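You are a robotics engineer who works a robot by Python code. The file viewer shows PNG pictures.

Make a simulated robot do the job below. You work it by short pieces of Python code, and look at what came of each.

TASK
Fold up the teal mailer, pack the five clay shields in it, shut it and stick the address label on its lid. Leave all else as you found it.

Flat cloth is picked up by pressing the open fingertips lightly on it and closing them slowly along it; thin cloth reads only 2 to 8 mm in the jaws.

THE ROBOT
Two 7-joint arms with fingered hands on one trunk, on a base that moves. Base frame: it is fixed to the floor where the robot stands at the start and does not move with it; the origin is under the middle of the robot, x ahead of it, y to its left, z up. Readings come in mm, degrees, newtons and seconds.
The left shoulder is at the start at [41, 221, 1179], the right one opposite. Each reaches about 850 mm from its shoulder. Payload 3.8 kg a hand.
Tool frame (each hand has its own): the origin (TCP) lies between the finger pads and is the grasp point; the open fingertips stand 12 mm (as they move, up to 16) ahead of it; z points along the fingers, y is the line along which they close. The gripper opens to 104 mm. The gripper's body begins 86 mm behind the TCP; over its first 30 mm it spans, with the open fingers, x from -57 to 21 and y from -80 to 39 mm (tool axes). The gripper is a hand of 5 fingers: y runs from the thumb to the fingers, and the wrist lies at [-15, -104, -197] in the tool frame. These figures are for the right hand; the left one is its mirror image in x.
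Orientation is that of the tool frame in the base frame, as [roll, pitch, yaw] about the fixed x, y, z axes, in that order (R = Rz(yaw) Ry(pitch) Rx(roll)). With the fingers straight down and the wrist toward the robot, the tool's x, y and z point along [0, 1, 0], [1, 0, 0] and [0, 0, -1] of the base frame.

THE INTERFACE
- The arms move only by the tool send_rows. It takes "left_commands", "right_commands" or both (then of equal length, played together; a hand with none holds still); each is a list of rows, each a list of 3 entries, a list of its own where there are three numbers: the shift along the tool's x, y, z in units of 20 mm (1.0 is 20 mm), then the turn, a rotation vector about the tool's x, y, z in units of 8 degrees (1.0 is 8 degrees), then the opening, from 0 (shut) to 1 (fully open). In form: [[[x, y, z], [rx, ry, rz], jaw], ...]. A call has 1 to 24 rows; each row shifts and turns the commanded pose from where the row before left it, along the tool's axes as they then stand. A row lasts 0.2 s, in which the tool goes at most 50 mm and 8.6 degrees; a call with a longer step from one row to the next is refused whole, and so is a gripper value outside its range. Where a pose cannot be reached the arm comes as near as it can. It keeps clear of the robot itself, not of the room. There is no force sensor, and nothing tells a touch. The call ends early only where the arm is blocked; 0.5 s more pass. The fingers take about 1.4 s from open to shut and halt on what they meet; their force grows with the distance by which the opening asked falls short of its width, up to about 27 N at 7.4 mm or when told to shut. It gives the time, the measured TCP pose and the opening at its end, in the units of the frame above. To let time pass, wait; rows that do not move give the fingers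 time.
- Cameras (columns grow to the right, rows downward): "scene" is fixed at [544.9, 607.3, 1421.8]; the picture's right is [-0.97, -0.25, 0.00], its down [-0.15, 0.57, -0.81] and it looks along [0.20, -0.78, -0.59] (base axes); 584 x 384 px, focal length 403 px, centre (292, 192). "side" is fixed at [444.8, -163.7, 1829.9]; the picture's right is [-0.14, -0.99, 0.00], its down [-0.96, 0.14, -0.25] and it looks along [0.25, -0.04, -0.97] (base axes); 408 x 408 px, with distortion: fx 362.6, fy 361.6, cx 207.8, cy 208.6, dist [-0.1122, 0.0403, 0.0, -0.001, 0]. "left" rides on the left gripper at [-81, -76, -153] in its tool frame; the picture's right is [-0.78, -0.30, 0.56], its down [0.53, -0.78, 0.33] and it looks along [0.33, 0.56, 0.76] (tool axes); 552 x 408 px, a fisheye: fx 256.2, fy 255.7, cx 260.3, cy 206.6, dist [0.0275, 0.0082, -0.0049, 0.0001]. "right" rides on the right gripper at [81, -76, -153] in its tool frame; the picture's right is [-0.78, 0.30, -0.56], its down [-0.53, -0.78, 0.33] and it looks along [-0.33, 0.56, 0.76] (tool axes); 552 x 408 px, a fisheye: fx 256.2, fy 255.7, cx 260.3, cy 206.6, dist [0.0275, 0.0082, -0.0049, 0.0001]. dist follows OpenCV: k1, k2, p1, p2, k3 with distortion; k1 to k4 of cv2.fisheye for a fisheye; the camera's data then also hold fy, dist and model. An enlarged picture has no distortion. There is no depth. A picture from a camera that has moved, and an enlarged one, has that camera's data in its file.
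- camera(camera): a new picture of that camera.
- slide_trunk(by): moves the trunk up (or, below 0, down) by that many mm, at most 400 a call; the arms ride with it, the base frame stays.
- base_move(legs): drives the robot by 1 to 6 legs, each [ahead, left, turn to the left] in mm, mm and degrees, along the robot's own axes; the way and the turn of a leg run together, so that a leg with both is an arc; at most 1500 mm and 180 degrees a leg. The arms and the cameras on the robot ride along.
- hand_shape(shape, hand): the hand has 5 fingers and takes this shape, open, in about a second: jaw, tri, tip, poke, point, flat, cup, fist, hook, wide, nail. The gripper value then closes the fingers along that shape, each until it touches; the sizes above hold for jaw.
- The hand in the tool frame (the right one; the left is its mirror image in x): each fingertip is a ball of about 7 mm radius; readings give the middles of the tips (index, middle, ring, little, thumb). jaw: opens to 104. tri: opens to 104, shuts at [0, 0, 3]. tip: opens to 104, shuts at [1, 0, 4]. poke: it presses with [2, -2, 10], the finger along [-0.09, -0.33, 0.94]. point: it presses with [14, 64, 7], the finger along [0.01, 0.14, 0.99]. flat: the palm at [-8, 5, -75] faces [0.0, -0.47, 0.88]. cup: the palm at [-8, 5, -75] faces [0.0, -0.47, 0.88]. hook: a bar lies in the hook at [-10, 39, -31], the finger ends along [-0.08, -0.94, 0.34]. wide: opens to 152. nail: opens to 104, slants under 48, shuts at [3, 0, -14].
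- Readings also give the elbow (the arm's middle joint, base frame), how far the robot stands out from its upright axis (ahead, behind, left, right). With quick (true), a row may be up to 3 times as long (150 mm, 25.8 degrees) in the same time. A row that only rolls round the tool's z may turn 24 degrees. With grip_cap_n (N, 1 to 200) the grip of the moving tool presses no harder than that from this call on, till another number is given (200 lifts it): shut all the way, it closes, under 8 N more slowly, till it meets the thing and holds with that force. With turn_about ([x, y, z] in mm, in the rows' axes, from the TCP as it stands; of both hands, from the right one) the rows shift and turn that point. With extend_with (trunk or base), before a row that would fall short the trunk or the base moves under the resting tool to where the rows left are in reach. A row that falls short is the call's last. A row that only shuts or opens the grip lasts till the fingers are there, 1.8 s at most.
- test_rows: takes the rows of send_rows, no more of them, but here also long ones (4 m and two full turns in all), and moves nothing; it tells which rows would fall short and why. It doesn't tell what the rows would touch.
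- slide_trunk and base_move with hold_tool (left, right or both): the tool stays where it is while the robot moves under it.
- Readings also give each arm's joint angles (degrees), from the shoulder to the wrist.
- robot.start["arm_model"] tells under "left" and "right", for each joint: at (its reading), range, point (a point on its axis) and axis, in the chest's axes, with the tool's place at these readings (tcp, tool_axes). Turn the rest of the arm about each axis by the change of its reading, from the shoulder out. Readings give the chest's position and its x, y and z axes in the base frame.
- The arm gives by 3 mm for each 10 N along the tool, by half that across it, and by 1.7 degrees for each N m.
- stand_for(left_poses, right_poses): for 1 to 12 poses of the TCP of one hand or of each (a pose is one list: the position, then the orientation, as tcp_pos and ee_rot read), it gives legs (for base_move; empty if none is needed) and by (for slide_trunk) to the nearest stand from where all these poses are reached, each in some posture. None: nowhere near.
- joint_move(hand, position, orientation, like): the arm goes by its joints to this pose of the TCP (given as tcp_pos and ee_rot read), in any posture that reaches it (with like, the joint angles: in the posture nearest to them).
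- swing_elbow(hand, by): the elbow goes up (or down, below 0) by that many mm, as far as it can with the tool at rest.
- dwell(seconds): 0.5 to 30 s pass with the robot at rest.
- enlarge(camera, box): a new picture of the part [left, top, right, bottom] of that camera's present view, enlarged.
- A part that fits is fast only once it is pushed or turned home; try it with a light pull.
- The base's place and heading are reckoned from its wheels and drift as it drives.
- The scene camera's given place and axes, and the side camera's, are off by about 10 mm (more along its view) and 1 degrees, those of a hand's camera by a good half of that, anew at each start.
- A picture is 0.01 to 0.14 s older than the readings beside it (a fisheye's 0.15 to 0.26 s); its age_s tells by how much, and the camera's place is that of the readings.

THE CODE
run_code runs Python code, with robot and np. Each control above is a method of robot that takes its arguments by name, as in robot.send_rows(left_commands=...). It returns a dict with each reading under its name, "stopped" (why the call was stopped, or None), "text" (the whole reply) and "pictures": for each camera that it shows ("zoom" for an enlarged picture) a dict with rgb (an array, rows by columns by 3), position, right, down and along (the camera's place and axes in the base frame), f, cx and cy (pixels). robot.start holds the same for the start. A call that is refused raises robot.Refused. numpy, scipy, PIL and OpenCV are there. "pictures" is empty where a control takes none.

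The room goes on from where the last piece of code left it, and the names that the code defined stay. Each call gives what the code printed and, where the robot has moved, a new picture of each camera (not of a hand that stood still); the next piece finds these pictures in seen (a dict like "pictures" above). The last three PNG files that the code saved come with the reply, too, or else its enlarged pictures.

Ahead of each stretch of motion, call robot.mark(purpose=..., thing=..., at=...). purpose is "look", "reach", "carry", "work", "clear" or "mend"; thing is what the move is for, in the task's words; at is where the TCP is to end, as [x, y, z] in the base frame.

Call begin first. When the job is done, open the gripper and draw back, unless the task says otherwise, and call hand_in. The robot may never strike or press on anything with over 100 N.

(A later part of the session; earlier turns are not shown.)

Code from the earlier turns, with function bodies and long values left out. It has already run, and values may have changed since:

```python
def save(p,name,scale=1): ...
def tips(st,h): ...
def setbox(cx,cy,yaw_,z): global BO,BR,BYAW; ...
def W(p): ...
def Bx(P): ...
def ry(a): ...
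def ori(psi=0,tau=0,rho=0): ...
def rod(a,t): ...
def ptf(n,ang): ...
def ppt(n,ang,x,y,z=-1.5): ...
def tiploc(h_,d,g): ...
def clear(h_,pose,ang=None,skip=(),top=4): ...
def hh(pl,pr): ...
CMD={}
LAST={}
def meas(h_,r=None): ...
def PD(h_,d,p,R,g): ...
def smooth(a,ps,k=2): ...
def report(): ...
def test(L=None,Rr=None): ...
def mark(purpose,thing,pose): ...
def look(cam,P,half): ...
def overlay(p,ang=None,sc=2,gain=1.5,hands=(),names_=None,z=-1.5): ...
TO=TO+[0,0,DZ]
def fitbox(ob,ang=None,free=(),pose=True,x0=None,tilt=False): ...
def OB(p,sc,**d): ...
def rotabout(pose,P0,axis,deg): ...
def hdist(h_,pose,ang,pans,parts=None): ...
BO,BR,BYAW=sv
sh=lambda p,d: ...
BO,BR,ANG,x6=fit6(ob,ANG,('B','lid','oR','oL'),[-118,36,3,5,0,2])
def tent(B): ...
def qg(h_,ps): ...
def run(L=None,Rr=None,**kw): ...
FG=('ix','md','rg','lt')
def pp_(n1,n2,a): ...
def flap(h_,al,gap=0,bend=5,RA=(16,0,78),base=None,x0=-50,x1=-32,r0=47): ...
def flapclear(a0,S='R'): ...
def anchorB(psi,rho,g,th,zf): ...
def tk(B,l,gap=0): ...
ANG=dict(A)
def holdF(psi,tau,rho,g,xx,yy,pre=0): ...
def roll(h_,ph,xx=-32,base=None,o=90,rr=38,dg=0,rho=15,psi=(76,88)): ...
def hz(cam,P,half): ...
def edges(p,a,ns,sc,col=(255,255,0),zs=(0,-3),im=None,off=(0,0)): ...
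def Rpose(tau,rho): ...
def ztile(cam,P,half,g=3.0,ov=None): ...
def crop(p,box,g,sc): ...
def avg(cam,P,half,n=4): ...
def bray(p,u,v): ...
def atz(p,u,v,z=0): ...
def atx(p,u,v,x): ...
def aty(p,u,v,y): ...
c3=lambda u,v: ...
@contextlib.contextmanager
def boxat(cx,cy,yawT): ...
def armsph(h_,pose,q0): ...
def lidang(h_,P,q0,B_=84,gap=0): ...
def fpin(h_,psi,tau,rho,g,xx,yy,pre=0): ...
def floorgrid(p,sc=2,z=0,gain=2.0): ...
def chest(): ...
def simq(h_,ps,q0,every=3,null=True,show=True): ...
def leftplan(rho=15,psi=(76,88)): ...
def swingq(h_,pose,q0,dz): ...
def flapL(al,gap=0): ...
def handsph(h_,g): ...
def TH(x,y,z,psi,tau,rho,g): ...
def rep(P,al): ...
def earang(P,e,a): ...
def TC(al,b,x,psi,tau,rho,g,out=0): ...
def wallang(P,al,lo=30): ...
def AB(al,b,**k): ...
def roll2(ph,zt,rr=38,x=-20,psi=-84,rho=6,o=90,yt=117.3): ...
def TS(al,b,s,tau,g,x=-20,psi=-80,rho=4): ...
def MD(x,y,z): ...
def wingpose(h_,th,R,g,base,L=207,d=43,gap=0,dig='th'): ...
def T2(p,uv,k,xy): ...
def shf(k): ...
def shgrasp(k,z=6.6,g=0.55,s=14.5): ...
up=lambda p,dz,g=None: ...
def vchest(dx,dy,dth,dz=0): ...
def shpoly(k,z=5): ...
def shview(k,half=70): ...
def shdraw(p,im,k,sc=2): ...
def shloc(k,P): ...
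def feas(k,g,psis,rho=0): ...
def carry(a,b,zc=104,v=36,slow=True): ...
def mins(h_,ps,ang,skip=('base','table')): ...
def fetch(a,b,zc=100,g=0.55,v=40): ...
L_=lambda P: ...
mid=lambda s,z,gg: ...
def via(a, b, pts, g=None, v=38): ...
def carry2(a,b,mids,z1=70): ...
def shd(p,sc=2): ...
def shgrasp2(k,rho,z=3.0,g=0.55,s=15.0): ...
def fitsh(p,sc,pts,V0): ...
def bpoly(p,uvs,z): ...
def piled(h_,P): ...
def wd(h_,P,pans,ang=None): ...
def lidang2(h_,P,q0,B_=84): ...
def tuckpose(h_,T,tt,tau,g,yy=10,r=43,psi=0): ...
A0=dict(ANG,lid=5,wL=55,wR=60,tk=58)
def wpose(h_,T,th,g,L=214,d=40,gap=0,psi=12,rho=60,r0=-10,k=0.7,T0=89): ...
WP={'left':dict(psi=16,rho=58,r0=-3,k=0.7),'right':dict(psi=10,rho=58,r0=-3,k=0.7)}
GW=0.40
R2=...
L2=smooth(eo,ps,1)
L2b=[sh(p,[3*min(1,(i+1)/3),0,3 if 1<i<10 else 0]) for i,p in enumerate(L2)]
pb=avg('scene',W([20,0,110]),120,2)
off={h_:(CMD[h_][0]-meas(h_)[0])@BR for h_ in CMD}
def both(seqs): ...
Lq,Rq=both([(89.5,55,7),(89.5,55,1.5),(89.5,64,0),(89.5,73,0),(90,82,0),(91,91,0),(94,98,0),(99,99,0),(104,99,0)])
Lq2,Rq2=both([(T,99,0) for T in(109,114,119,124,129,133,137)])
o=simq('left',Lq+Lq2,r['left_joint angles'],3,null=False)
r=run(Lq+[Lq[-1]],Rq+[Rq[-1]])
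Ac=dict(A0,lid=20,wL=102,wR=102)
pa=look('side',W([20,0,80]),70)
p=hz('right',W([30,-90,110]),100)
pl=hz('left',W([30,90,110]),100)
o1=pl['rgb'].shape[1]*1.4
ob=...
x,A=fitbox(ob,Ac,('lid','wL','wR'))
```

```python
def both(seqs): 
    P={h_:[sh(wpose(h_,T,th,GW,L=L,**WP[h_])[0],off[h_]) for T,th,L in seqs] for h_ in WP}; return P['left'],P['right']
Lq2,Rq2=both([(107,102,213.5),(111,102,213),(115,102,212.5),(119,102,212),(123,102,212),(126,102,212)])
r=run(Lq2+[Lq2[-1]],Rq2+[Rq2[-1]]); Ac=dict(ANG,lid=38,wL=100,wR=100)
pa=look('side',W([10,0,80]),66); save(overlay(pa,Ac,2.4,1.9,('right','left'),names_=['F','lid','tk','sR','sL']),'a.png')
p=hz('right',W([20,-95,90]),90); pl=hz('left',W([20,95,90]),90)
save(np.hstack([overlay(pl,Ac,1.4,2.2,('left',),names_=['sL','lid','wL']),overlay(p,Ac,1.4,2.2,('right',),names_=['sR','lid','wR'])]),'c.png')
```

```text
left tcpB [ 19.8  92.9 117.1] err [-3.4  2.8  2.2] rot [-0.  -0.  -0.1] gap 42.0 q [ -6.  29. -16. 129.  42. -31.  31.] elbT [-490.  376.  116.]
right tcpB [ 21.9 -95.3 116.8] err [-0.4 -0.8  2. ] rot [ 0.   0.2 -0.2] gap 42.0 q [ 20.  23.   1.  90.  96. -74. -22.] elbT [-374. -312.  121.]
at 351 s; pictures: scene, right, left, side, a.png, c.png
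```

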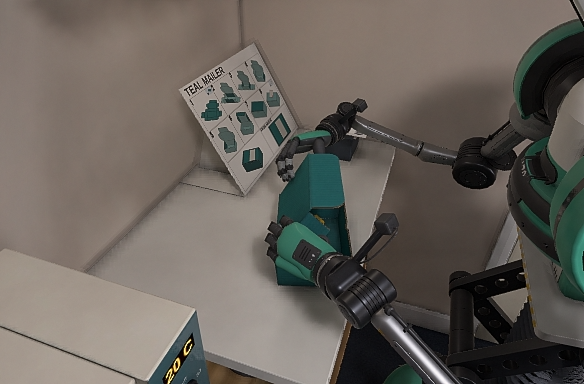

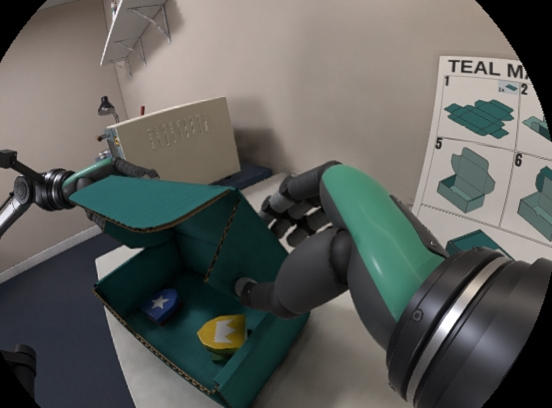

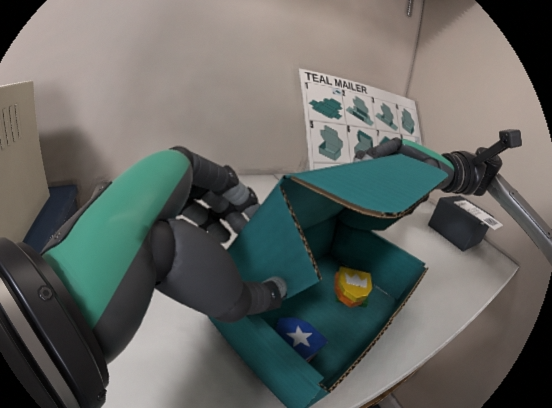

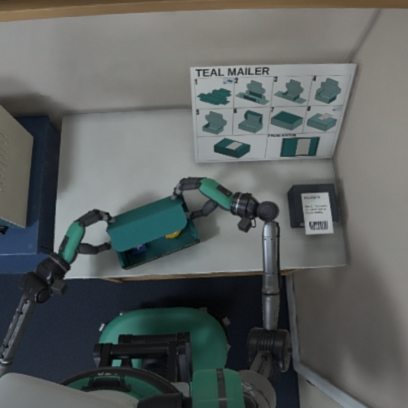

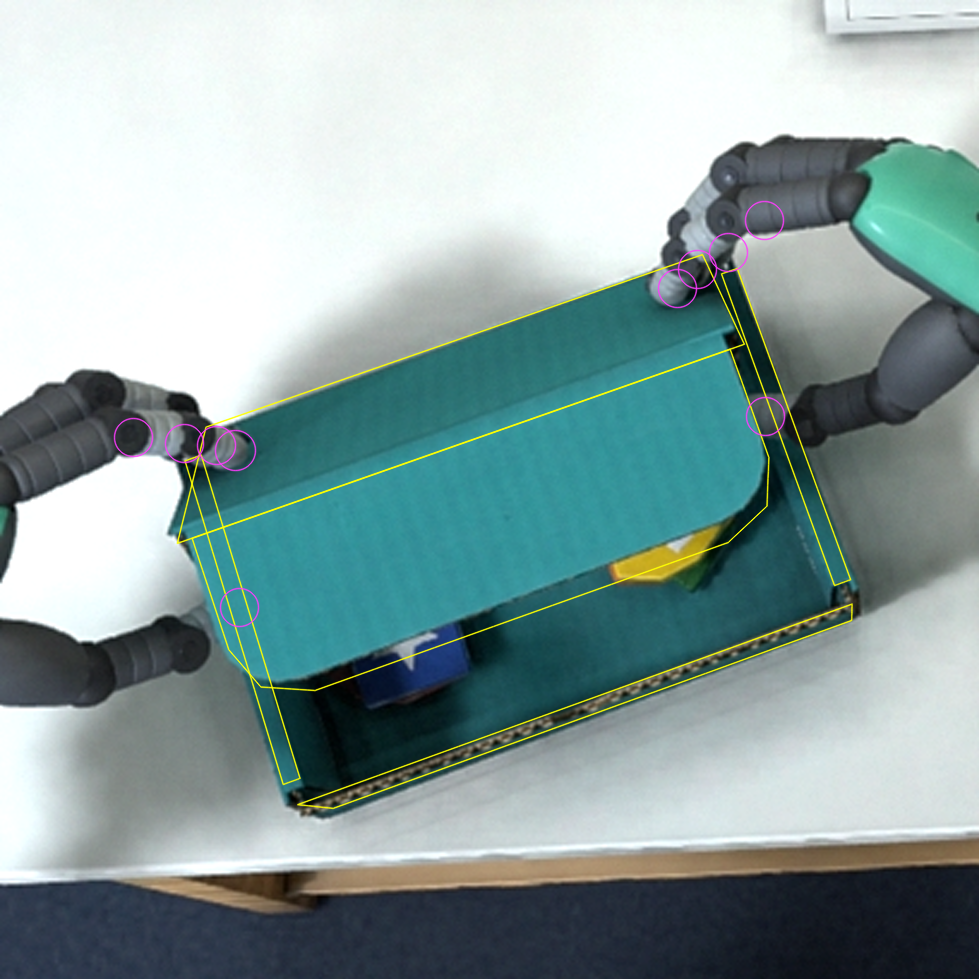

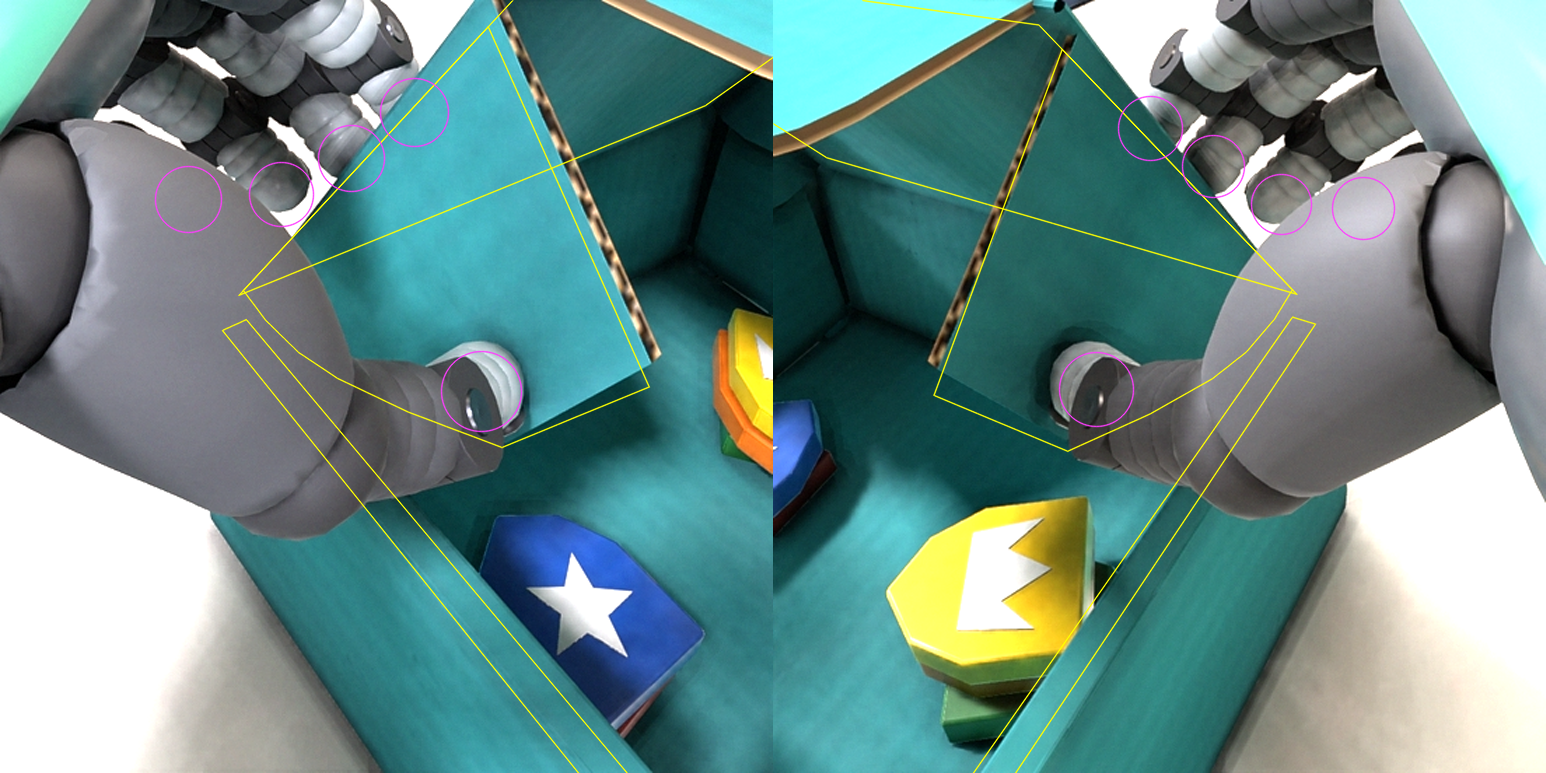

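```python
ob=OB(pa,2.4,fRm=(858,607),fLm=(303,811),lidL=(170,531),lidR=(737,326))
ob+=[(pl,('wL',237,156,-1.5),655/1.4,356/1.4),(p,('wR',237,-156,-1.5),(934-o1)/1.4,363/1.4),(p,('lid',264.5,-98,-1.5),(1058-o1)/1.4,6/1.4),(p,('wR',257,-99,-1.5),(1072-o1)/1.4,37/1.4)]
x,A=fitbox(ob,Ac,('lid','wL','wR')); print((x[:2]-BO[:2])@BR[:2,:2]); setbox(x[0],x[1],x[2],TO[2]); ANG.update(A)
def where():
  for h_,w in(('left','wL'),('right','wR')):
    Rt,t_=ptf(w,ANG); Rl,tl=ptf('lid',ANG); Q=Bx(tips(LAST['r'],h_)); print(h_,'thumb',np.round(Q[4]),'on wing',np.round((Q[4]-t_)@Rt,1),'fingers on lid',np.round((Q[:2]-tl)@Rl,1).tolist())
where()
Hh=W(ppt('lid',ANG,133.5,0)); ax=BR@[0,1,0]
def swing(h_,dT,k=0.8):
    c=CMD[h_]; ix=c[0]+c[1]@tiploc(h_,'ix',c[2]); ix2=Hh+rod(ax,np.radians(-dT))@(ix-Hh); R=rod(ax,np.radians(-dT*k))@c[1]; return (ix2-R@tiploc(h_,'ix',c[2]),R,c[2])
for dT in(8,14,17,20):
    print(dT,[np.round(Bx(swing(h_,dT)[0]+swing(h_,dT)[1]@tiploc(h_,'th',GW))-off[h_]).tolist() for h_ in WP],[clear(h_,sh(swing(h_,dT),-off[h_]),dict(ANG,lid=ANG['lid']+dT),('base','table','wL','wR','lid'),1) for h_ in WP])
o=simq('left',[swing('left',d) for d in(4,8,12,16,19)],LAST['r']['left_joint angles'],1,null=False)
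```

```text
centre T [-58.2 -35.3  -0. ] yawT 17.77 pitch 0.0 {'lid': 34.9, 'wL': 100.0, 'wR': 100.5} res [-1.  -0.4 -0.5 -0.6  1.3  1.   1.5  1.9 -0.1 -0.1  0.1 -0.1 -0.4 -2.2  0.2 -2.1]
[-1.6 -0.5]
left thumb [ -3.  98. 105.] on wing [206.1 145.4 -10.3] fingers on lid [[205.3, 79.2, -6.7], [189.6, 87.3, -7.4]]
right thumb [ -2. -98. 104.] on wing [ 204.5 -145.2  -10.2] fingers on lid [[204.6, -83.7, -8.4], [189.4, -93.1, -9.1]]
8 [[-9.0, 98.0, 95.0], [-10.0, -98.0, 94.0]] [[(19.2, 'iL', 'th2')], [(19.3, 'iR', 'th2')]]
14 [[-12.0, 98.0, 87.0], [-13.0, -98.0, 87.0]] [[(11.7, 'iL', 'th2')], [(11.6, 'iR', 'th2')]]
17 [[-13.0, 98.0, 83.0], [-14.0, -98.0, 83.0]] [[(7.8, 'iL', 'th2')], [(7.7, 'iR', 'th2')]]
20 [[-14.0, 98.0, 79.0], [-15.0, -98.0, 78.0]] [[(4.0, 'iL', 'th2')], [(3.9, 'iR', 'th2')]]
0 [ 22.  91. 112.] [ -7.  29. -17. 128.  41. -28.  28.] dq 4 e 0 elb [-492.  376.  116.]
1 [ 18.  91. 108.] [ -8.  29. -18. 128.  40. -24.  26.] dq 4 e 0 elb [-497.  379.  118.]
2 [ 15.  91. 104.] [ -9.  30. -19. 127.  39. -20.  23.] dq 4 e 0 elb [-502.  382.  120.]
3 [ 12.  91. 101.] [-10.  31. -20. 127.  38. -16.  21.] dq 4 e 0 elb [-505.  385.  123.]
4 [10. 91. 97.] [-10.  32. -21. 126.  38. -13.  20.] dq 3 e 0 elb [-507.  388.  125.]
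at 351 s; pictures: none, as the robot has not moved
```

```python
Ls=[swing('left',d) for d in(4,8,12,16)]; Rs=[swing('right',d) for d in(4,8,12,16)]
r=run(Ls+[Ls[-1]],Rs+[Rs[-1]]); Ac=dict(ANG,lid=ANG['lid']+16)
pa=avg('side',W([10,0,80]),62,2); save(overlay(pa,Ac,2.4,1.9,('right','left'),names_=['F','lid','tk','sR','sL']),'a.png')
p=hz('right',W([0,-95,85]),100); pl=hz('left',W([0,95,85]),100)
save(np.hstack([overlay(pl,Ac,1.4,2.2,names_=['sL']),overlay(p,Ac,1.4,2.2,names_=['sR'])]),'c.png')
pb=avg('scene',W([0,20,90]),90,2); save(overlay(pb,Ac,2,1.7,names_=['F','tk']),'b.png')
```

```text
left tcpB [  8.9  93.8 102.7] err [-3.4  3.3  2.2] rot [-0.1 -0.   0.1] gap 41.1 q [-11.  32. -19. 128.  38. -16.  22.] elbT [-506.  387.  129.]
right tcpB [  9.3 -94.5 103.9] err [-1.3 -0.4  3.9] rot [0.2 0.  0. ] gap 42.2 q [ 14.  19.   6.  90. 102. -75. -39.] elbT [-395. -296.  108.]
at 352 s; pictures: scene, right, left, side, a.png, c.png, b.png
```

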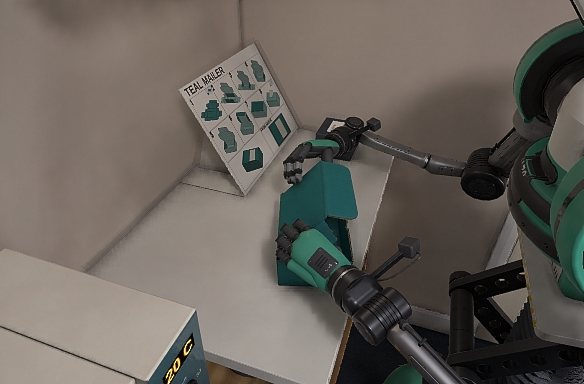

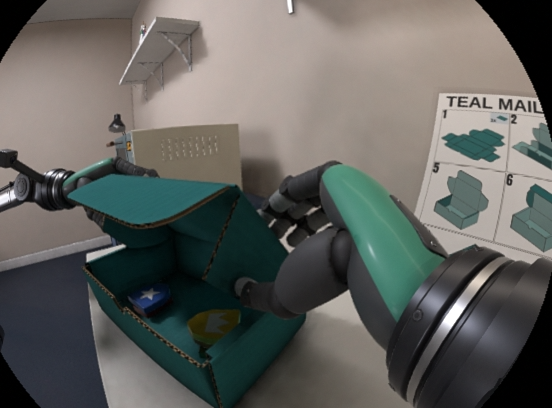

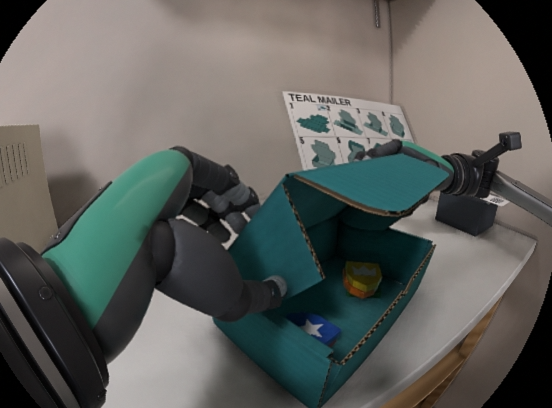

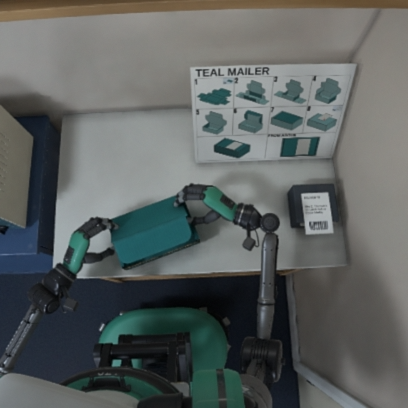

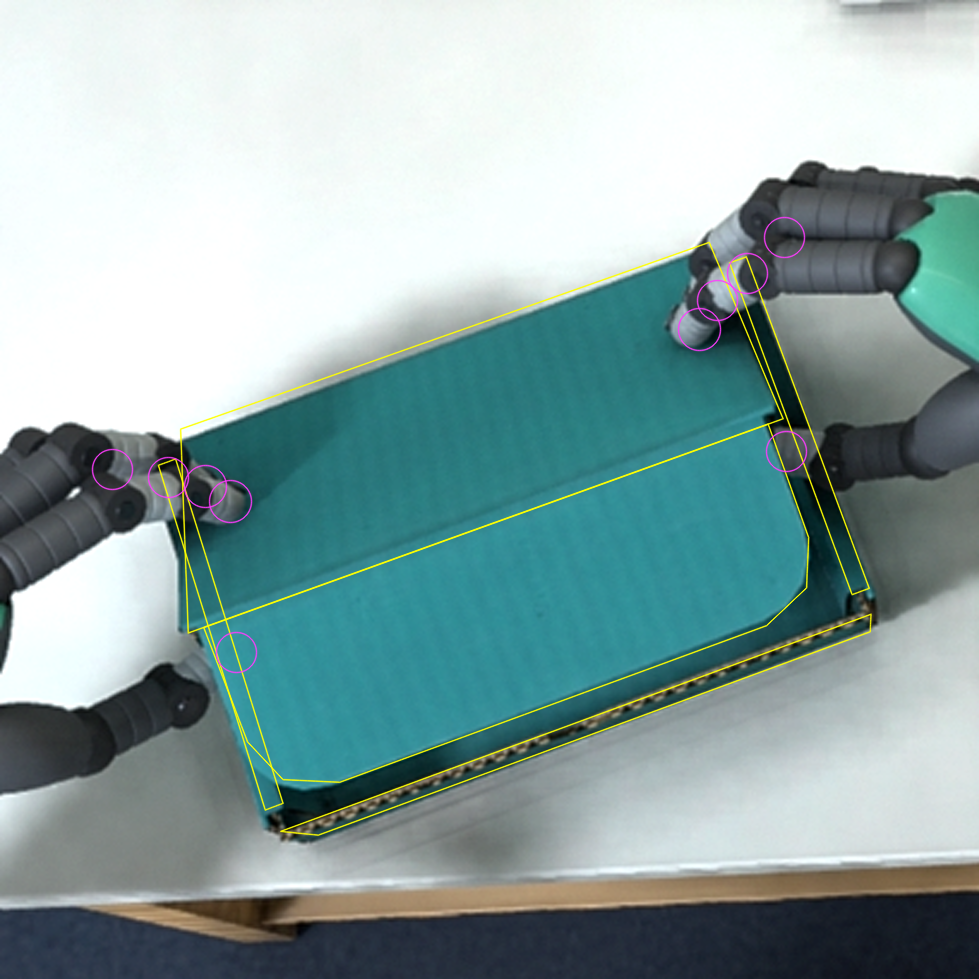

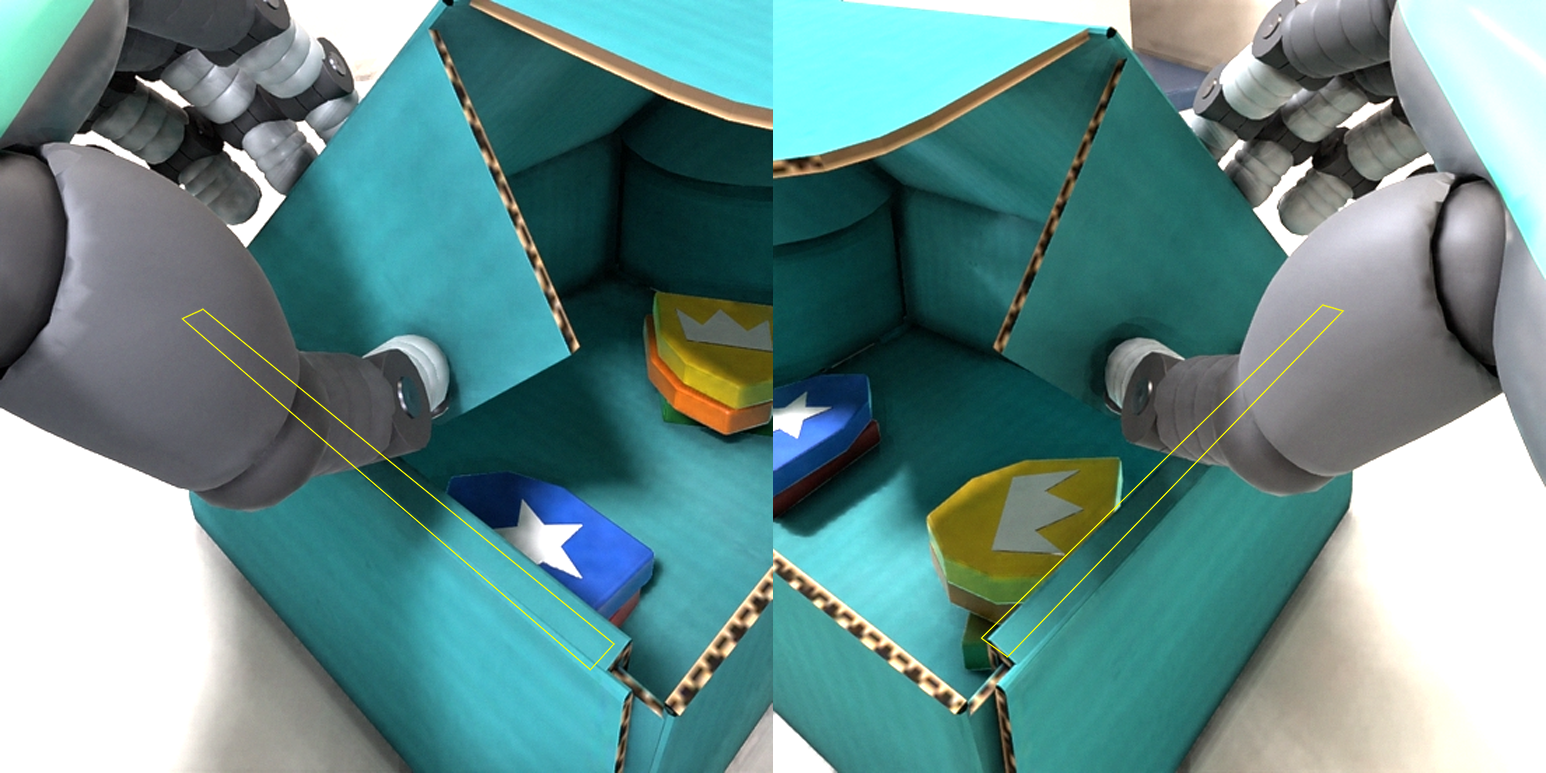

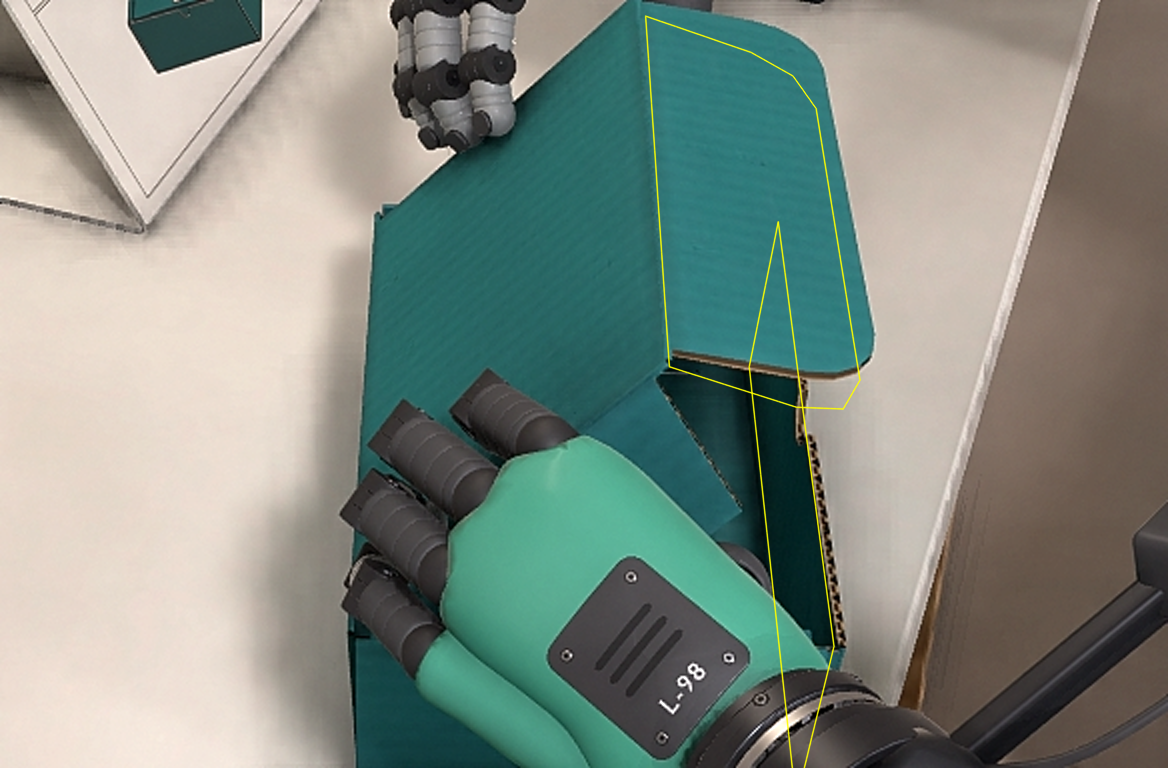

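```python
ob=OB(pa,2.4,fRm=(874,614),fLm=(284,836),lidL=(180,629),lidR=(775,412))+OB(pb,2,fLm=(841,646),bR=(377,214),bL=(350,635),lidL=(668,360))
ob+=[(pl,('wL',237,156,-1.5),576/1.4,348/1.4),(p,('wR',237,-156,-1.5),(1000-o1)/1.4,350/1.4),(p,('lid',264.5,-98,-1.5),(1111-o1)/1.4,32/1.4),(pl,('lid',264.5,98,-1.5),449/1.4,2/1.4),(pb,('tk',303,93,-1.5),822/2,376/2),(pb,('tk',325,71,-1.5),873/2,335/2),(p,('F',-134,-106,-1.5),(962-o1)/1.4,708/1.4),(pl,('F',-134,106,-1.5),671/1.4,710/1.4)]
x,A=fitbox(ob,dict(Ac,tk=58),('lid','wL','wR','tk','B','F')); print((x[:2]-BO[:2])@BR[:2,:2]); setbox(x[0],x[1],x[2],TO[2]); ANG.update(A); where()
save(overlay(pb,ANG,2,1.7,names_=['F','tk','lid','B']),'b.png')
GS=0.44
def strad(T,tt,r,tau=None,gap=0,yy=-4,psi=0):
    a=dict(ANG,lid=T-ANG['B'],tk=tt,wL=89,wR=89); R=ori(psi,50-(180-T) if tau is None else tau,0)
    return PD('right','th',ppt('tk',a,264.5+r,yy,-3-8.3-gap),R,GS),a
T0_=ANG['B']+ANG['lid']; ST=[strad(T0_,ANG['tk'],44,gap=14),strad(T0_,ANG['tk'],44),strad(T0_+1,82,40.5),strad(T0_+2,106,37),strad(146,106,37),strad(158,106,37)]
for P,a in ST: print(np.round(Bx(P[0])),'fing',round(hdist('right',P,a,['lid'],FG),1),clear('right',P,a,('base','table','tk','lid'),1),hh(CMD['left'],P),np.round(ppt('tk',a,325,0,-3)))
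o=simq('right',[s[0] for s in ST],[30,40,-30,125,40,-90,20],1)
```

```text
centre T [-57.2 -34.9   0. ] yawT 18.45 pitch -0.0 {'lid': 43.8, 'wL': 100.6, 'wR': 101.3, 'tk': 57.2, 'B': 88.1, 'F': 83.8} res [-0.4 -0.2  0.4  0.6  1.9  1.4  1.9 -0.1  0.3 -0.2  0.3 -0.4  0.3 -0.   1.7  1.8  0.2  0.2  0.1 -0.1 -0.6 -1.6 -1.2  0.7 -4.4 -1.   0.3 -0.2 -0.1 -1.1 -1.
  1.3]
[1.1 0.2]
left thumb [-13.  99.  85.] on wing [203.5 144.6 -11.1] fingers on lid [[202.6, 79.3, -7.2], [186.8, 87.3, -7.9]]
right thumb [-15. -98.  85.] on wing [ 204.7 -146.   -10.6] fingers on lid [[204.8, -83.7, -7.7], [189.5, -93.1, -8.2]]
[-35.  -4. 183.] fing 13.1 [(58.5, 'wR', 'lt2')] (88.2, 'ix2', 'ix2') [-78.   0. 154.]
[-33.  -4. 169.] fing 5.1 [(51.0, 'wR', 'lt2')] (80.9, 'ix2', 'ix2') [-78.   0. 154.]
[-28.  -4. 150.] fing -1.9 [(43.5, 'wR', 'lt1')] (71.5, 'ix2', 'ix2') [-70.   0. 128.]
[-18.  -4. 137.] fing -1.5 [(43.2, 'wR', 'lt1')] (64.5, 'ix2', 'ix2') [-53.   0. 108.]
[-32.  -4. 117.] fing -1.5 [(34.8, 'F', 'th2')] (65.0, 'ix2', 'ix1') [-60.   0.  81.]
[-40.  -4.  95.] fing -1.5 [(7.1, 'F', 'th2')] (67.9, 'ix2', 'ix1') [-60.   0.  54.]
0 [-35.  -4. 183.] [ 45.  36. -41. 135.  36. -99.  43.] dq 23 e 0 elb [-292. -357.  199.]
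1 [-33.  -4. 169.] [ 49.  42. -47. 135.  38. -93.  48.] dq 7 e 0 elb [-291. -377.  221.]
2 [-28.  -4. 150.] [ 51.  45. -53. 134.  36. -87.  51.] dq 6 e 0 elb [-294. -389.  231.]
3 [-18.  -4. 137.] [ 53.  46. -57. 132.  34. -83.  52.] dq 4 e 0 elb [-293. -392.  237.]
4 [-32.  -4. 117.] [ 43.  54. -61. 140.  14. -71.  60.] dq 20 e 0 elb [-336. -419.  231.]
5 [-40.  -4.  95.] [ 31.  58. -64. 141. -13. -60.  70.] dq 27 e 0 elb [-378. -433.  222.]
at 352 s; pictures: b.png
```

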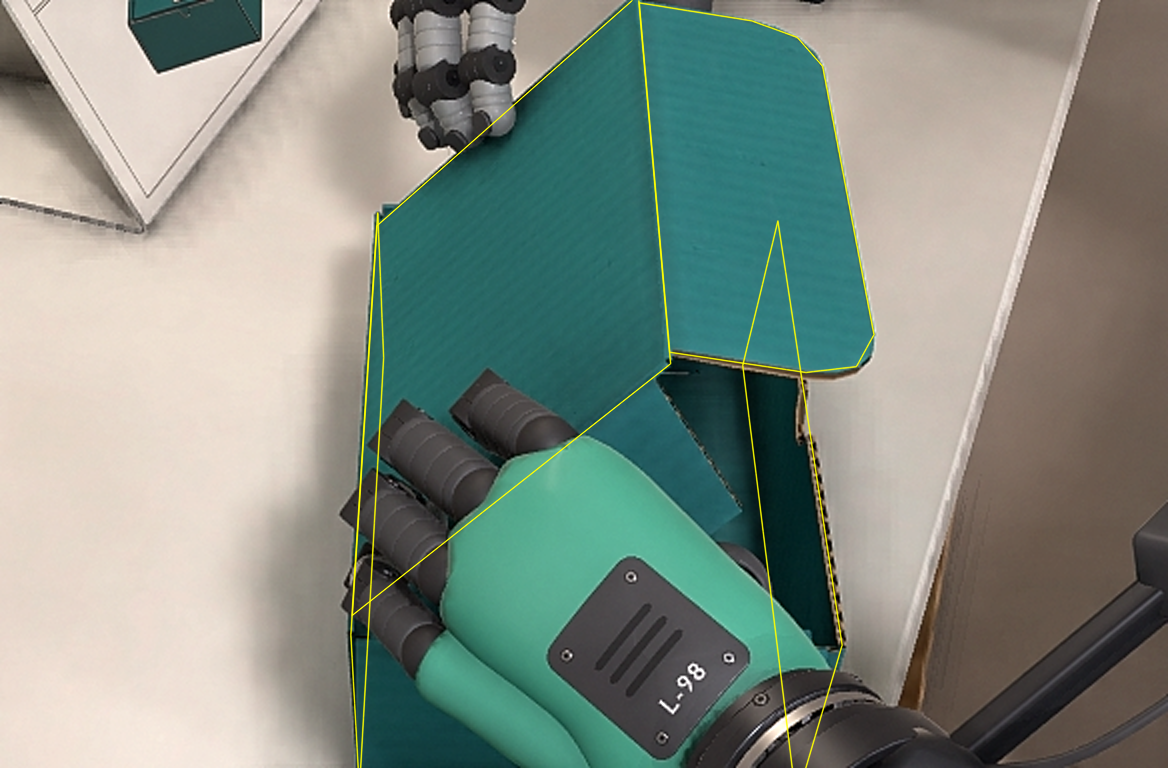

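```python
GS=0.53
def strad(T,tt,r,al,gap=0,yy=-6,psi=8,tau=None):
    a=dict(ANG,lid=T-ANG['B'],tk=tt,wL=89,wR=89); R=ry(-(T-180+al if tau is None else tau))@ori(psi,0,0)
    return PD('right','th',ppt('tk',a,264.5+r,yy,-3-8.3-gap),R,GS),a
al=min(np.arange(30,60,.5),key=lambda al:abs(hdist('right',*strad(134,106,37,al),['lid'],FG)+0.0)); print(al)
ST=[strad(T0_,ANG['tk'],44,al,gap=14),strad(T0_,ANG['tk'],44,al),strad(T0_+1,82,40.5,al),strad(T0_+2,106,37,al),strad(146,106,37,al),strad(158,106,37,al)]
for P,a in ST: print(np.round(Bx(P[0])),'fing',round(hdist('right',P,a,['lid'],FG),1),clear('right',P,a,('base','table','tk','lid'),1),hh(CMD['left'],P))
Aw=dict(ANG,wL=88,wR=88)
c=CMD['left']; ixp=c[0]+c[1]@tiploc('left','ix',GW); lax=BR@(ptf('lid',ANG)[0][:,0])
Lrel=[rotabout(c,ixp,lax,s_) for s_ in(-5,-10,-14)]
if Bx(Lrel[-1][0])[1]<Bx(c[0])[1]: Lrel=[rotabout(c,ixp,lax,s_) for s_ in(5,10,14)]
print([np.round(Bx(p[0]+p[1]@tiploc('left','th',GW))-off['left']) for p in Lrel],clear('left',sh(Lrel[-1],-off['left']),Aw,('base','table'),4)); o=simq('left',Lrel,LAST['r']['left_joint angles'],1,null=False)
c=CMD['right']; Rrel=[sh(c,[0.7,-5,0.8]),sh(c,[1.5,-10,1.6]),sh(c,[3,-15,4])]
tg=ST[0][0]; Bt=Bx(tg[0]); ps=via(Rrel[-1],tg,[([8,-122,140],0.15,26),([-15,-100,195],0.6,28),([Bt[0]-3,-30,Bt[2]+24],0.95,30),(Bt,1,18)],g=GS)
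ps=[(p[0],p[1],GW if i<1 else GS) for i,p in enumerate(ps)]; Rp=smooth(Rrel[-1],ps,1)
for p in Rp: print(np.round(Bx(p[0])),clear('right',p,Aw,('base','table'),2))
o=simq('right',Rrel+Rp+[s[0] for s in ST[1:]],LAST['r']['right_joint angles'],3); test(None,Rrel+Rp+[s[0] for s in ST[1:]])
```

```text
44.0
[-31.  -1. 179.] fing 14.2 [(64.7, 'wR', 'lt2')] (76.1, 'ix1', 'ix2')
[-28.  -1. 165.] fing 6.6 [(58.5, 'wR', 'lt1')] (69.0, 'ix2', 'ix2')
[-24.  -1. 147.] fing -0.5 [(53.9, 'wR', 'lt1')] (59.7, 'ix2', 'ix2')
[-14.  -1. 134.] fing -0.0 [(54.1, 'wR', 'lt1')] (53.5, 'ix2', 'ix2')
[-26.  -1. 115.] fing -0.0 [(34.8, 'F', 'th2')] (52.5, 'ix2', 'ix1')
[-35.  -1.  94.] fing -0.0 [(7.1, 'F', 'th2')] (54.8, 'ix2', 'ix1')
[array([-11., 103.,  86.]), array([-10., 107.,  87.]), array([ -8., 111.,  89.])] [(-3.7, 'lid', 'ix2'), (2.7, 'wL', 'th2'), (13.3, 'oL', 'th2'), (13.3, 'sL', 'th2')]
0 [ 13.  92. 101.] [ -6.  37. -21. 127.  42. -19.  22.] dq 5 e 0 elb [-484.  409.  135.]
1 [ 14.  94. 102.] [ -1.  42. -24. 126.  47. -21.  21.] dq 5 e 0 elb [-462.  430.  149.]
2 [ 15.  96. 103.] [  4.  46. -26. 126.  51. -23.  20.] dq 4 e 0 elb [-444.  444.  162.]
[  10. -116.  122.] [(11.0, 'wR', 'th2'), (12.4, 'lid', 'ix2')]
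[   7. -119.  139.] [(16.6, 'wR', 'th2'), (27.5, 'lid', 'ix2')]
[   2. -117.  154.] [(15.5, 'wR', 'th2'), (26.1, 'lid', 'th2')]
[  -4. -111.  168.] [(17.0, 'tk', 'th2'), (17.3, 'wR', 'th2')]
[  -9. -106.  181.] [(13.7, 'tk', 'th2'), (20.0, 'lid', 'th2')]
[-15. -96. 192.] [(18.4, 'tk', 'th2'), (28.3, 'lid', 'th2')]
[-21. -77. 198.] [(25.7, 'tk', 'th2'), (38.0, 'lid', 'md2')]
[-27. -53. 200.] [(32.1, 'tk', 'th2'), (34.4, 'lid', 'md2')]
[-32. -33. 200.] [(30.6, 'lid', 'md2'), (30.6, 'tk', 'md2')]
[-33. -20. 195.] [(25.0, 'lid', 'ix2'), (25.0, 'tk', 'ix2')]
[-32. -11. 187.] [(19.1, 'lid', 'ix2'), (19.1, 'tk', 'ix2')]
[-31.  -1. 179.] [(14.2, 'lid', 'ix2'), (14.8, 'tk', 'ix2')]
0 [  9. -99. 101.] [ 15.  20.   5.  88. 103. -74. -40.] dq 1 e 0 elb [-393. -301.  110.]
3 [  10. -116.  122.] [ 16.  25.   4.  92. 101. -72. -35.] dq 6 e 0 elb [-390. -324.  122.]
6 [  -4. -111.  168.] [ 17.  39.  -2. 111.  87. -67. -11.] dq 9 e 0 elb [-392. -383.  160.]
9 [-21. -77. 198.] [ 34.  53. -21. 125.  70. -73.  19.] dq 10 e 0 elb [-352. -425.  227.]
12 [-33. -20. 195.] [ 63.  50. -52. 130.  59. -85.  41.] dq 8 e 0 elb [-283. -408.  279.]
15 [-28.  -1. 165.] [ 73.  49. -68. 129.  57. -80.  48.] dq 4 e 0 elb [-267. -404.  303.]
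18 [-26.  -1. 115.] [ 64.  56. -76. 136.  30. -65.  57.] dq 21 e 0 elb [-304. -427.  284.]
19 [-35.  -1.  94.] [ 52.  61. -77. 139.   3. -57.  66.] dq 27 e 0 elb [-340. -440.  264.]
right 20 every row is in reach
right fingertips at the last pose, as now bent (base frame): [[644.0, -44.0, 907.0], [650.0, -60.0, 908.0], [654.0, -76.0, 912.0], [656.0, -90.0, 925.0], [596.0, -69.0, 887.0]]
at 352 s; pictures: scene, side
```

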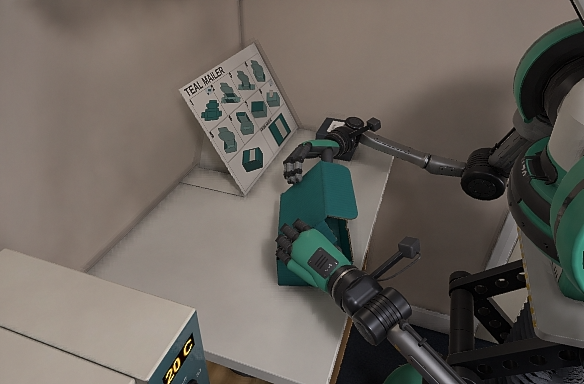

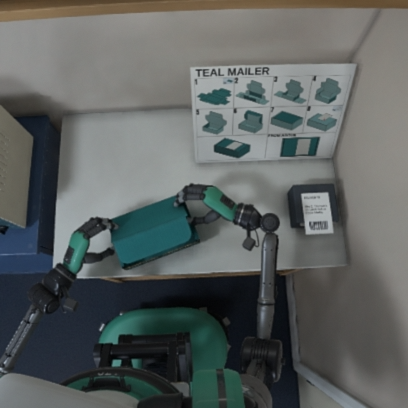

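```python
c=CMD['right']; Rrel=[sh(c,[1.0,-4.5,1.0]),sh(c,[2,-9,2]),sh(c,[3.5,-14,4])]
mark('clear','teal mailer: lid wings',Rrel[-1]); r=run(Lrel+[Lrel[-1]],Rrel+[Rrel[-1]]); ANG.update(wL=88,wR=88)
pa=avg('side',W([10,0,80]),62,2); save(overlay(pa,ANG,2.4,1.9,('right','left'),names_=['F','lid','tk','sR','sL']),'a.png')
p=hz('right',W([0,-95,85]),100); pl=hz('left',W([0,95,85]),100)
save(np.hstack([overlay(pl,ANG,1.4,2.2,names_=['sL']),overlay(p,ANG,1.4,2.2,names_=['sR'])]),'c.png')
```

```text
left tcpB [ 12.   98.3 105.3] err [-3.4  2.4  2.1] rot [ 0.2 -0.1 -0.1] gap 41.7 q [  3.  46. -25. 127.  51. -23.  20.] elbT [-447.  442.  160.]
right tcpB [  10.8 -107.7  107.4] err [-1.   0.6  3.4] rot [ 0.1  0.1 -0. ] gap 42.3 q [ 16.  20.   6.  87. 102. -76. -39.] elbT [-386. -302.  111.]
at 353 s; pictures: scene, right, left, side, a.png, c.png
```

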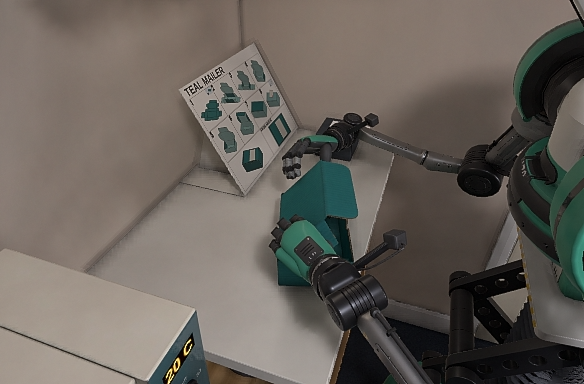

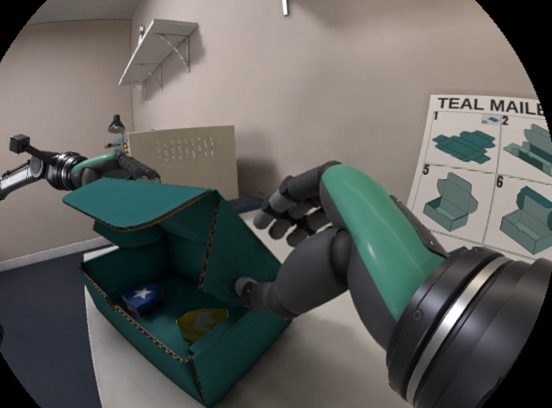

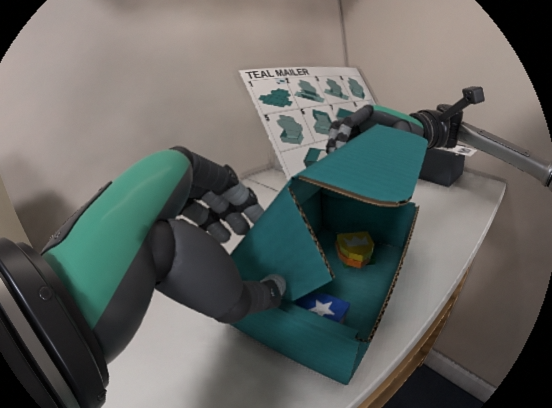

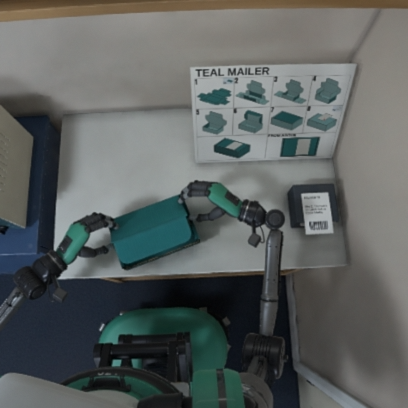

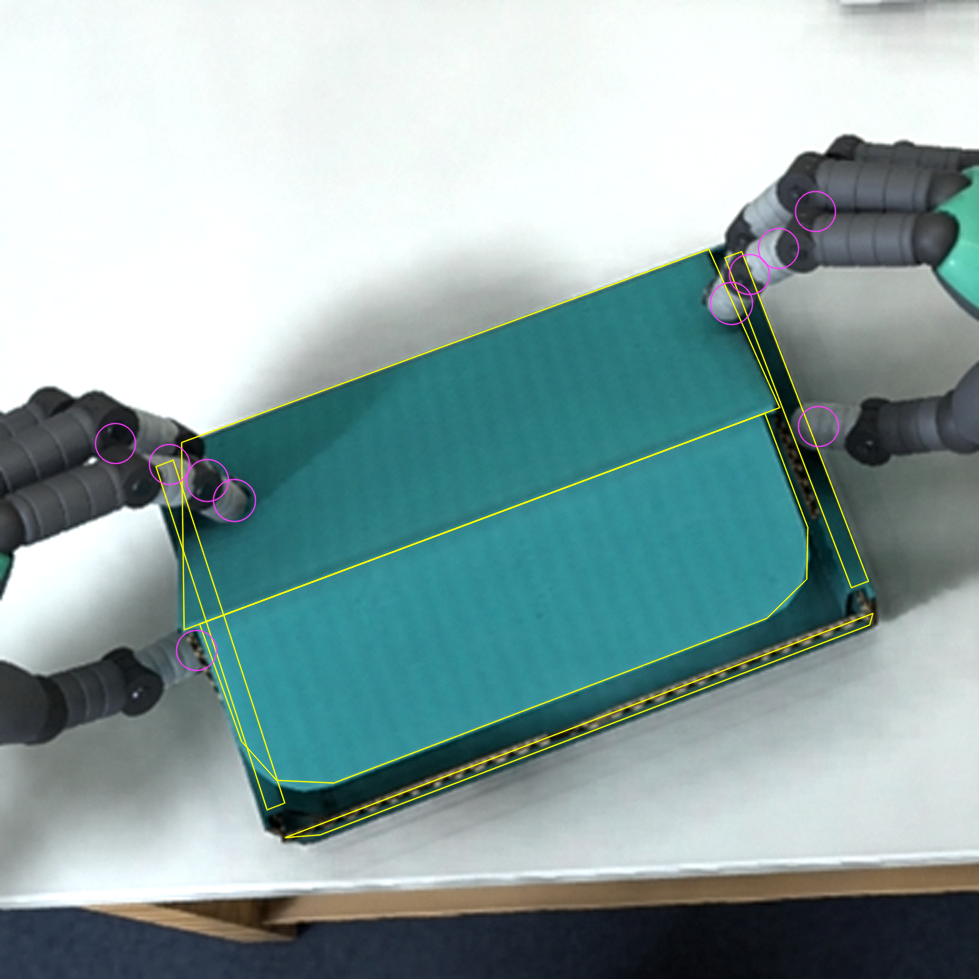

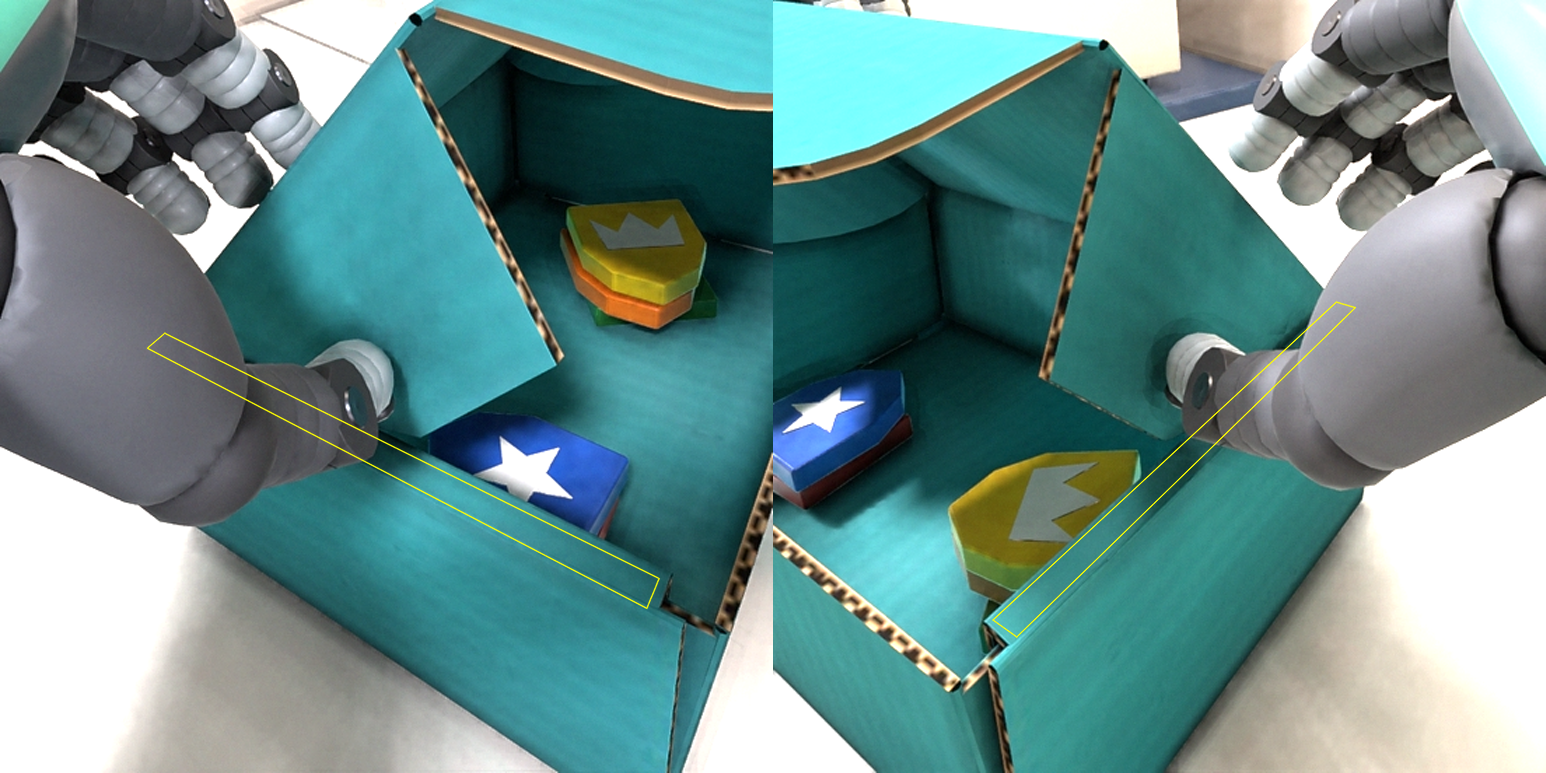

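```python
ps=via(CMD['right'],tg,[([8,-122,140],0.15,26),([-15,-100,195],0.6,28),([Bt[0]-3,-30,Bt[2]+24],0.95,30),(Bt,1,18)],g=GS)
ps=[(p[0],p[1],GW if i<1 else GS) for i,p in enumerate(ps)]; Rp=smooth(CMD['right'],ps,1); assert mins('right',Rp,ANG)[0][0][0]>9
mark('reach','teal mailer: tuck flap',ST[1][0]); r=run(None,Rp)
oR=(CMD['right'][0]-meas('right')[0])@BR; print(oR); assert np.abs(oR).max()<6
ph1=[sh(strad(T,tt,rr,al,gap=gp_)[0],oR) for T,tt,rr,gp_ in((T0_,57,44,5),(T0_,58,44,0),(T0_,66,43,0),(T0_+.5,74,42,0),(T0_+1,82,40.5,0),(T0_+1.3,90,39.3,0),(T0_+1.7,98,38,0),(T0_+2,106,37,0))]
mark('work','teal mailer: tuck the flap in and shut the lid',ST[-1][0]); r=run(None,ph1+[ph1[-1]]); Ac=ST[3][1]
pa=look('side',W([10,0,80]),62); save(overlay(pa,Ac,2.0,1.9,('right','left'),names_=['F','lid','tk','sR','sL']),'a.png')
pl=hz('left',W([-30,40,100]),110); save(overlay(pl,Ac,1.6,2.2,('right',),names_=['sL','tk','F']),'c.png')
pb=look('scene',W([-10,0,100]),90); save(overlay(pb,Ac,2,1.7,('right',),names_=['F','tk']),'b.png')
```

```text
left tcpB [ 11.9  97.9 104.9] err [-3.5  2.1  1.7] rot [ 0.2 -0.1 -0.1] gap 42.0 q [  3.  46. -25. 127.  51. -23.  20.] elbT [-445.  444.  163.]
right tcpB [-31.1  -1.  180.8] err [-0.5  0.1  1.7] rot [ 0.1 -0.   0. ] gap 53.6 q [  46.   32.  -37.  130.   43. -101.   33.] elbT [-282. -336.  194.]
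[ 0.5 -0.1 -1.7]
left tcpB [ 12.1  98.1 105.4] err [-3.2  2.3  2.2] rot [ 0.2 -0.1 -0.1] gap 41.0 q [  2.  46. -25. 127.  51. -23.  20.] elbT [-449.  444.  160.]
right tcpB [-14.5  -1.4 135.7] err [-1.3 -0.2  3.8] rot [ 0.1  0.1 -0. ] gap 55.8 q [ 41.  34. -40. 127.  37. -92.  31.] elbT [-303. -342.  180.]
at 359 s; pictures: scene, right, side, a.png, c.png, b.png
```

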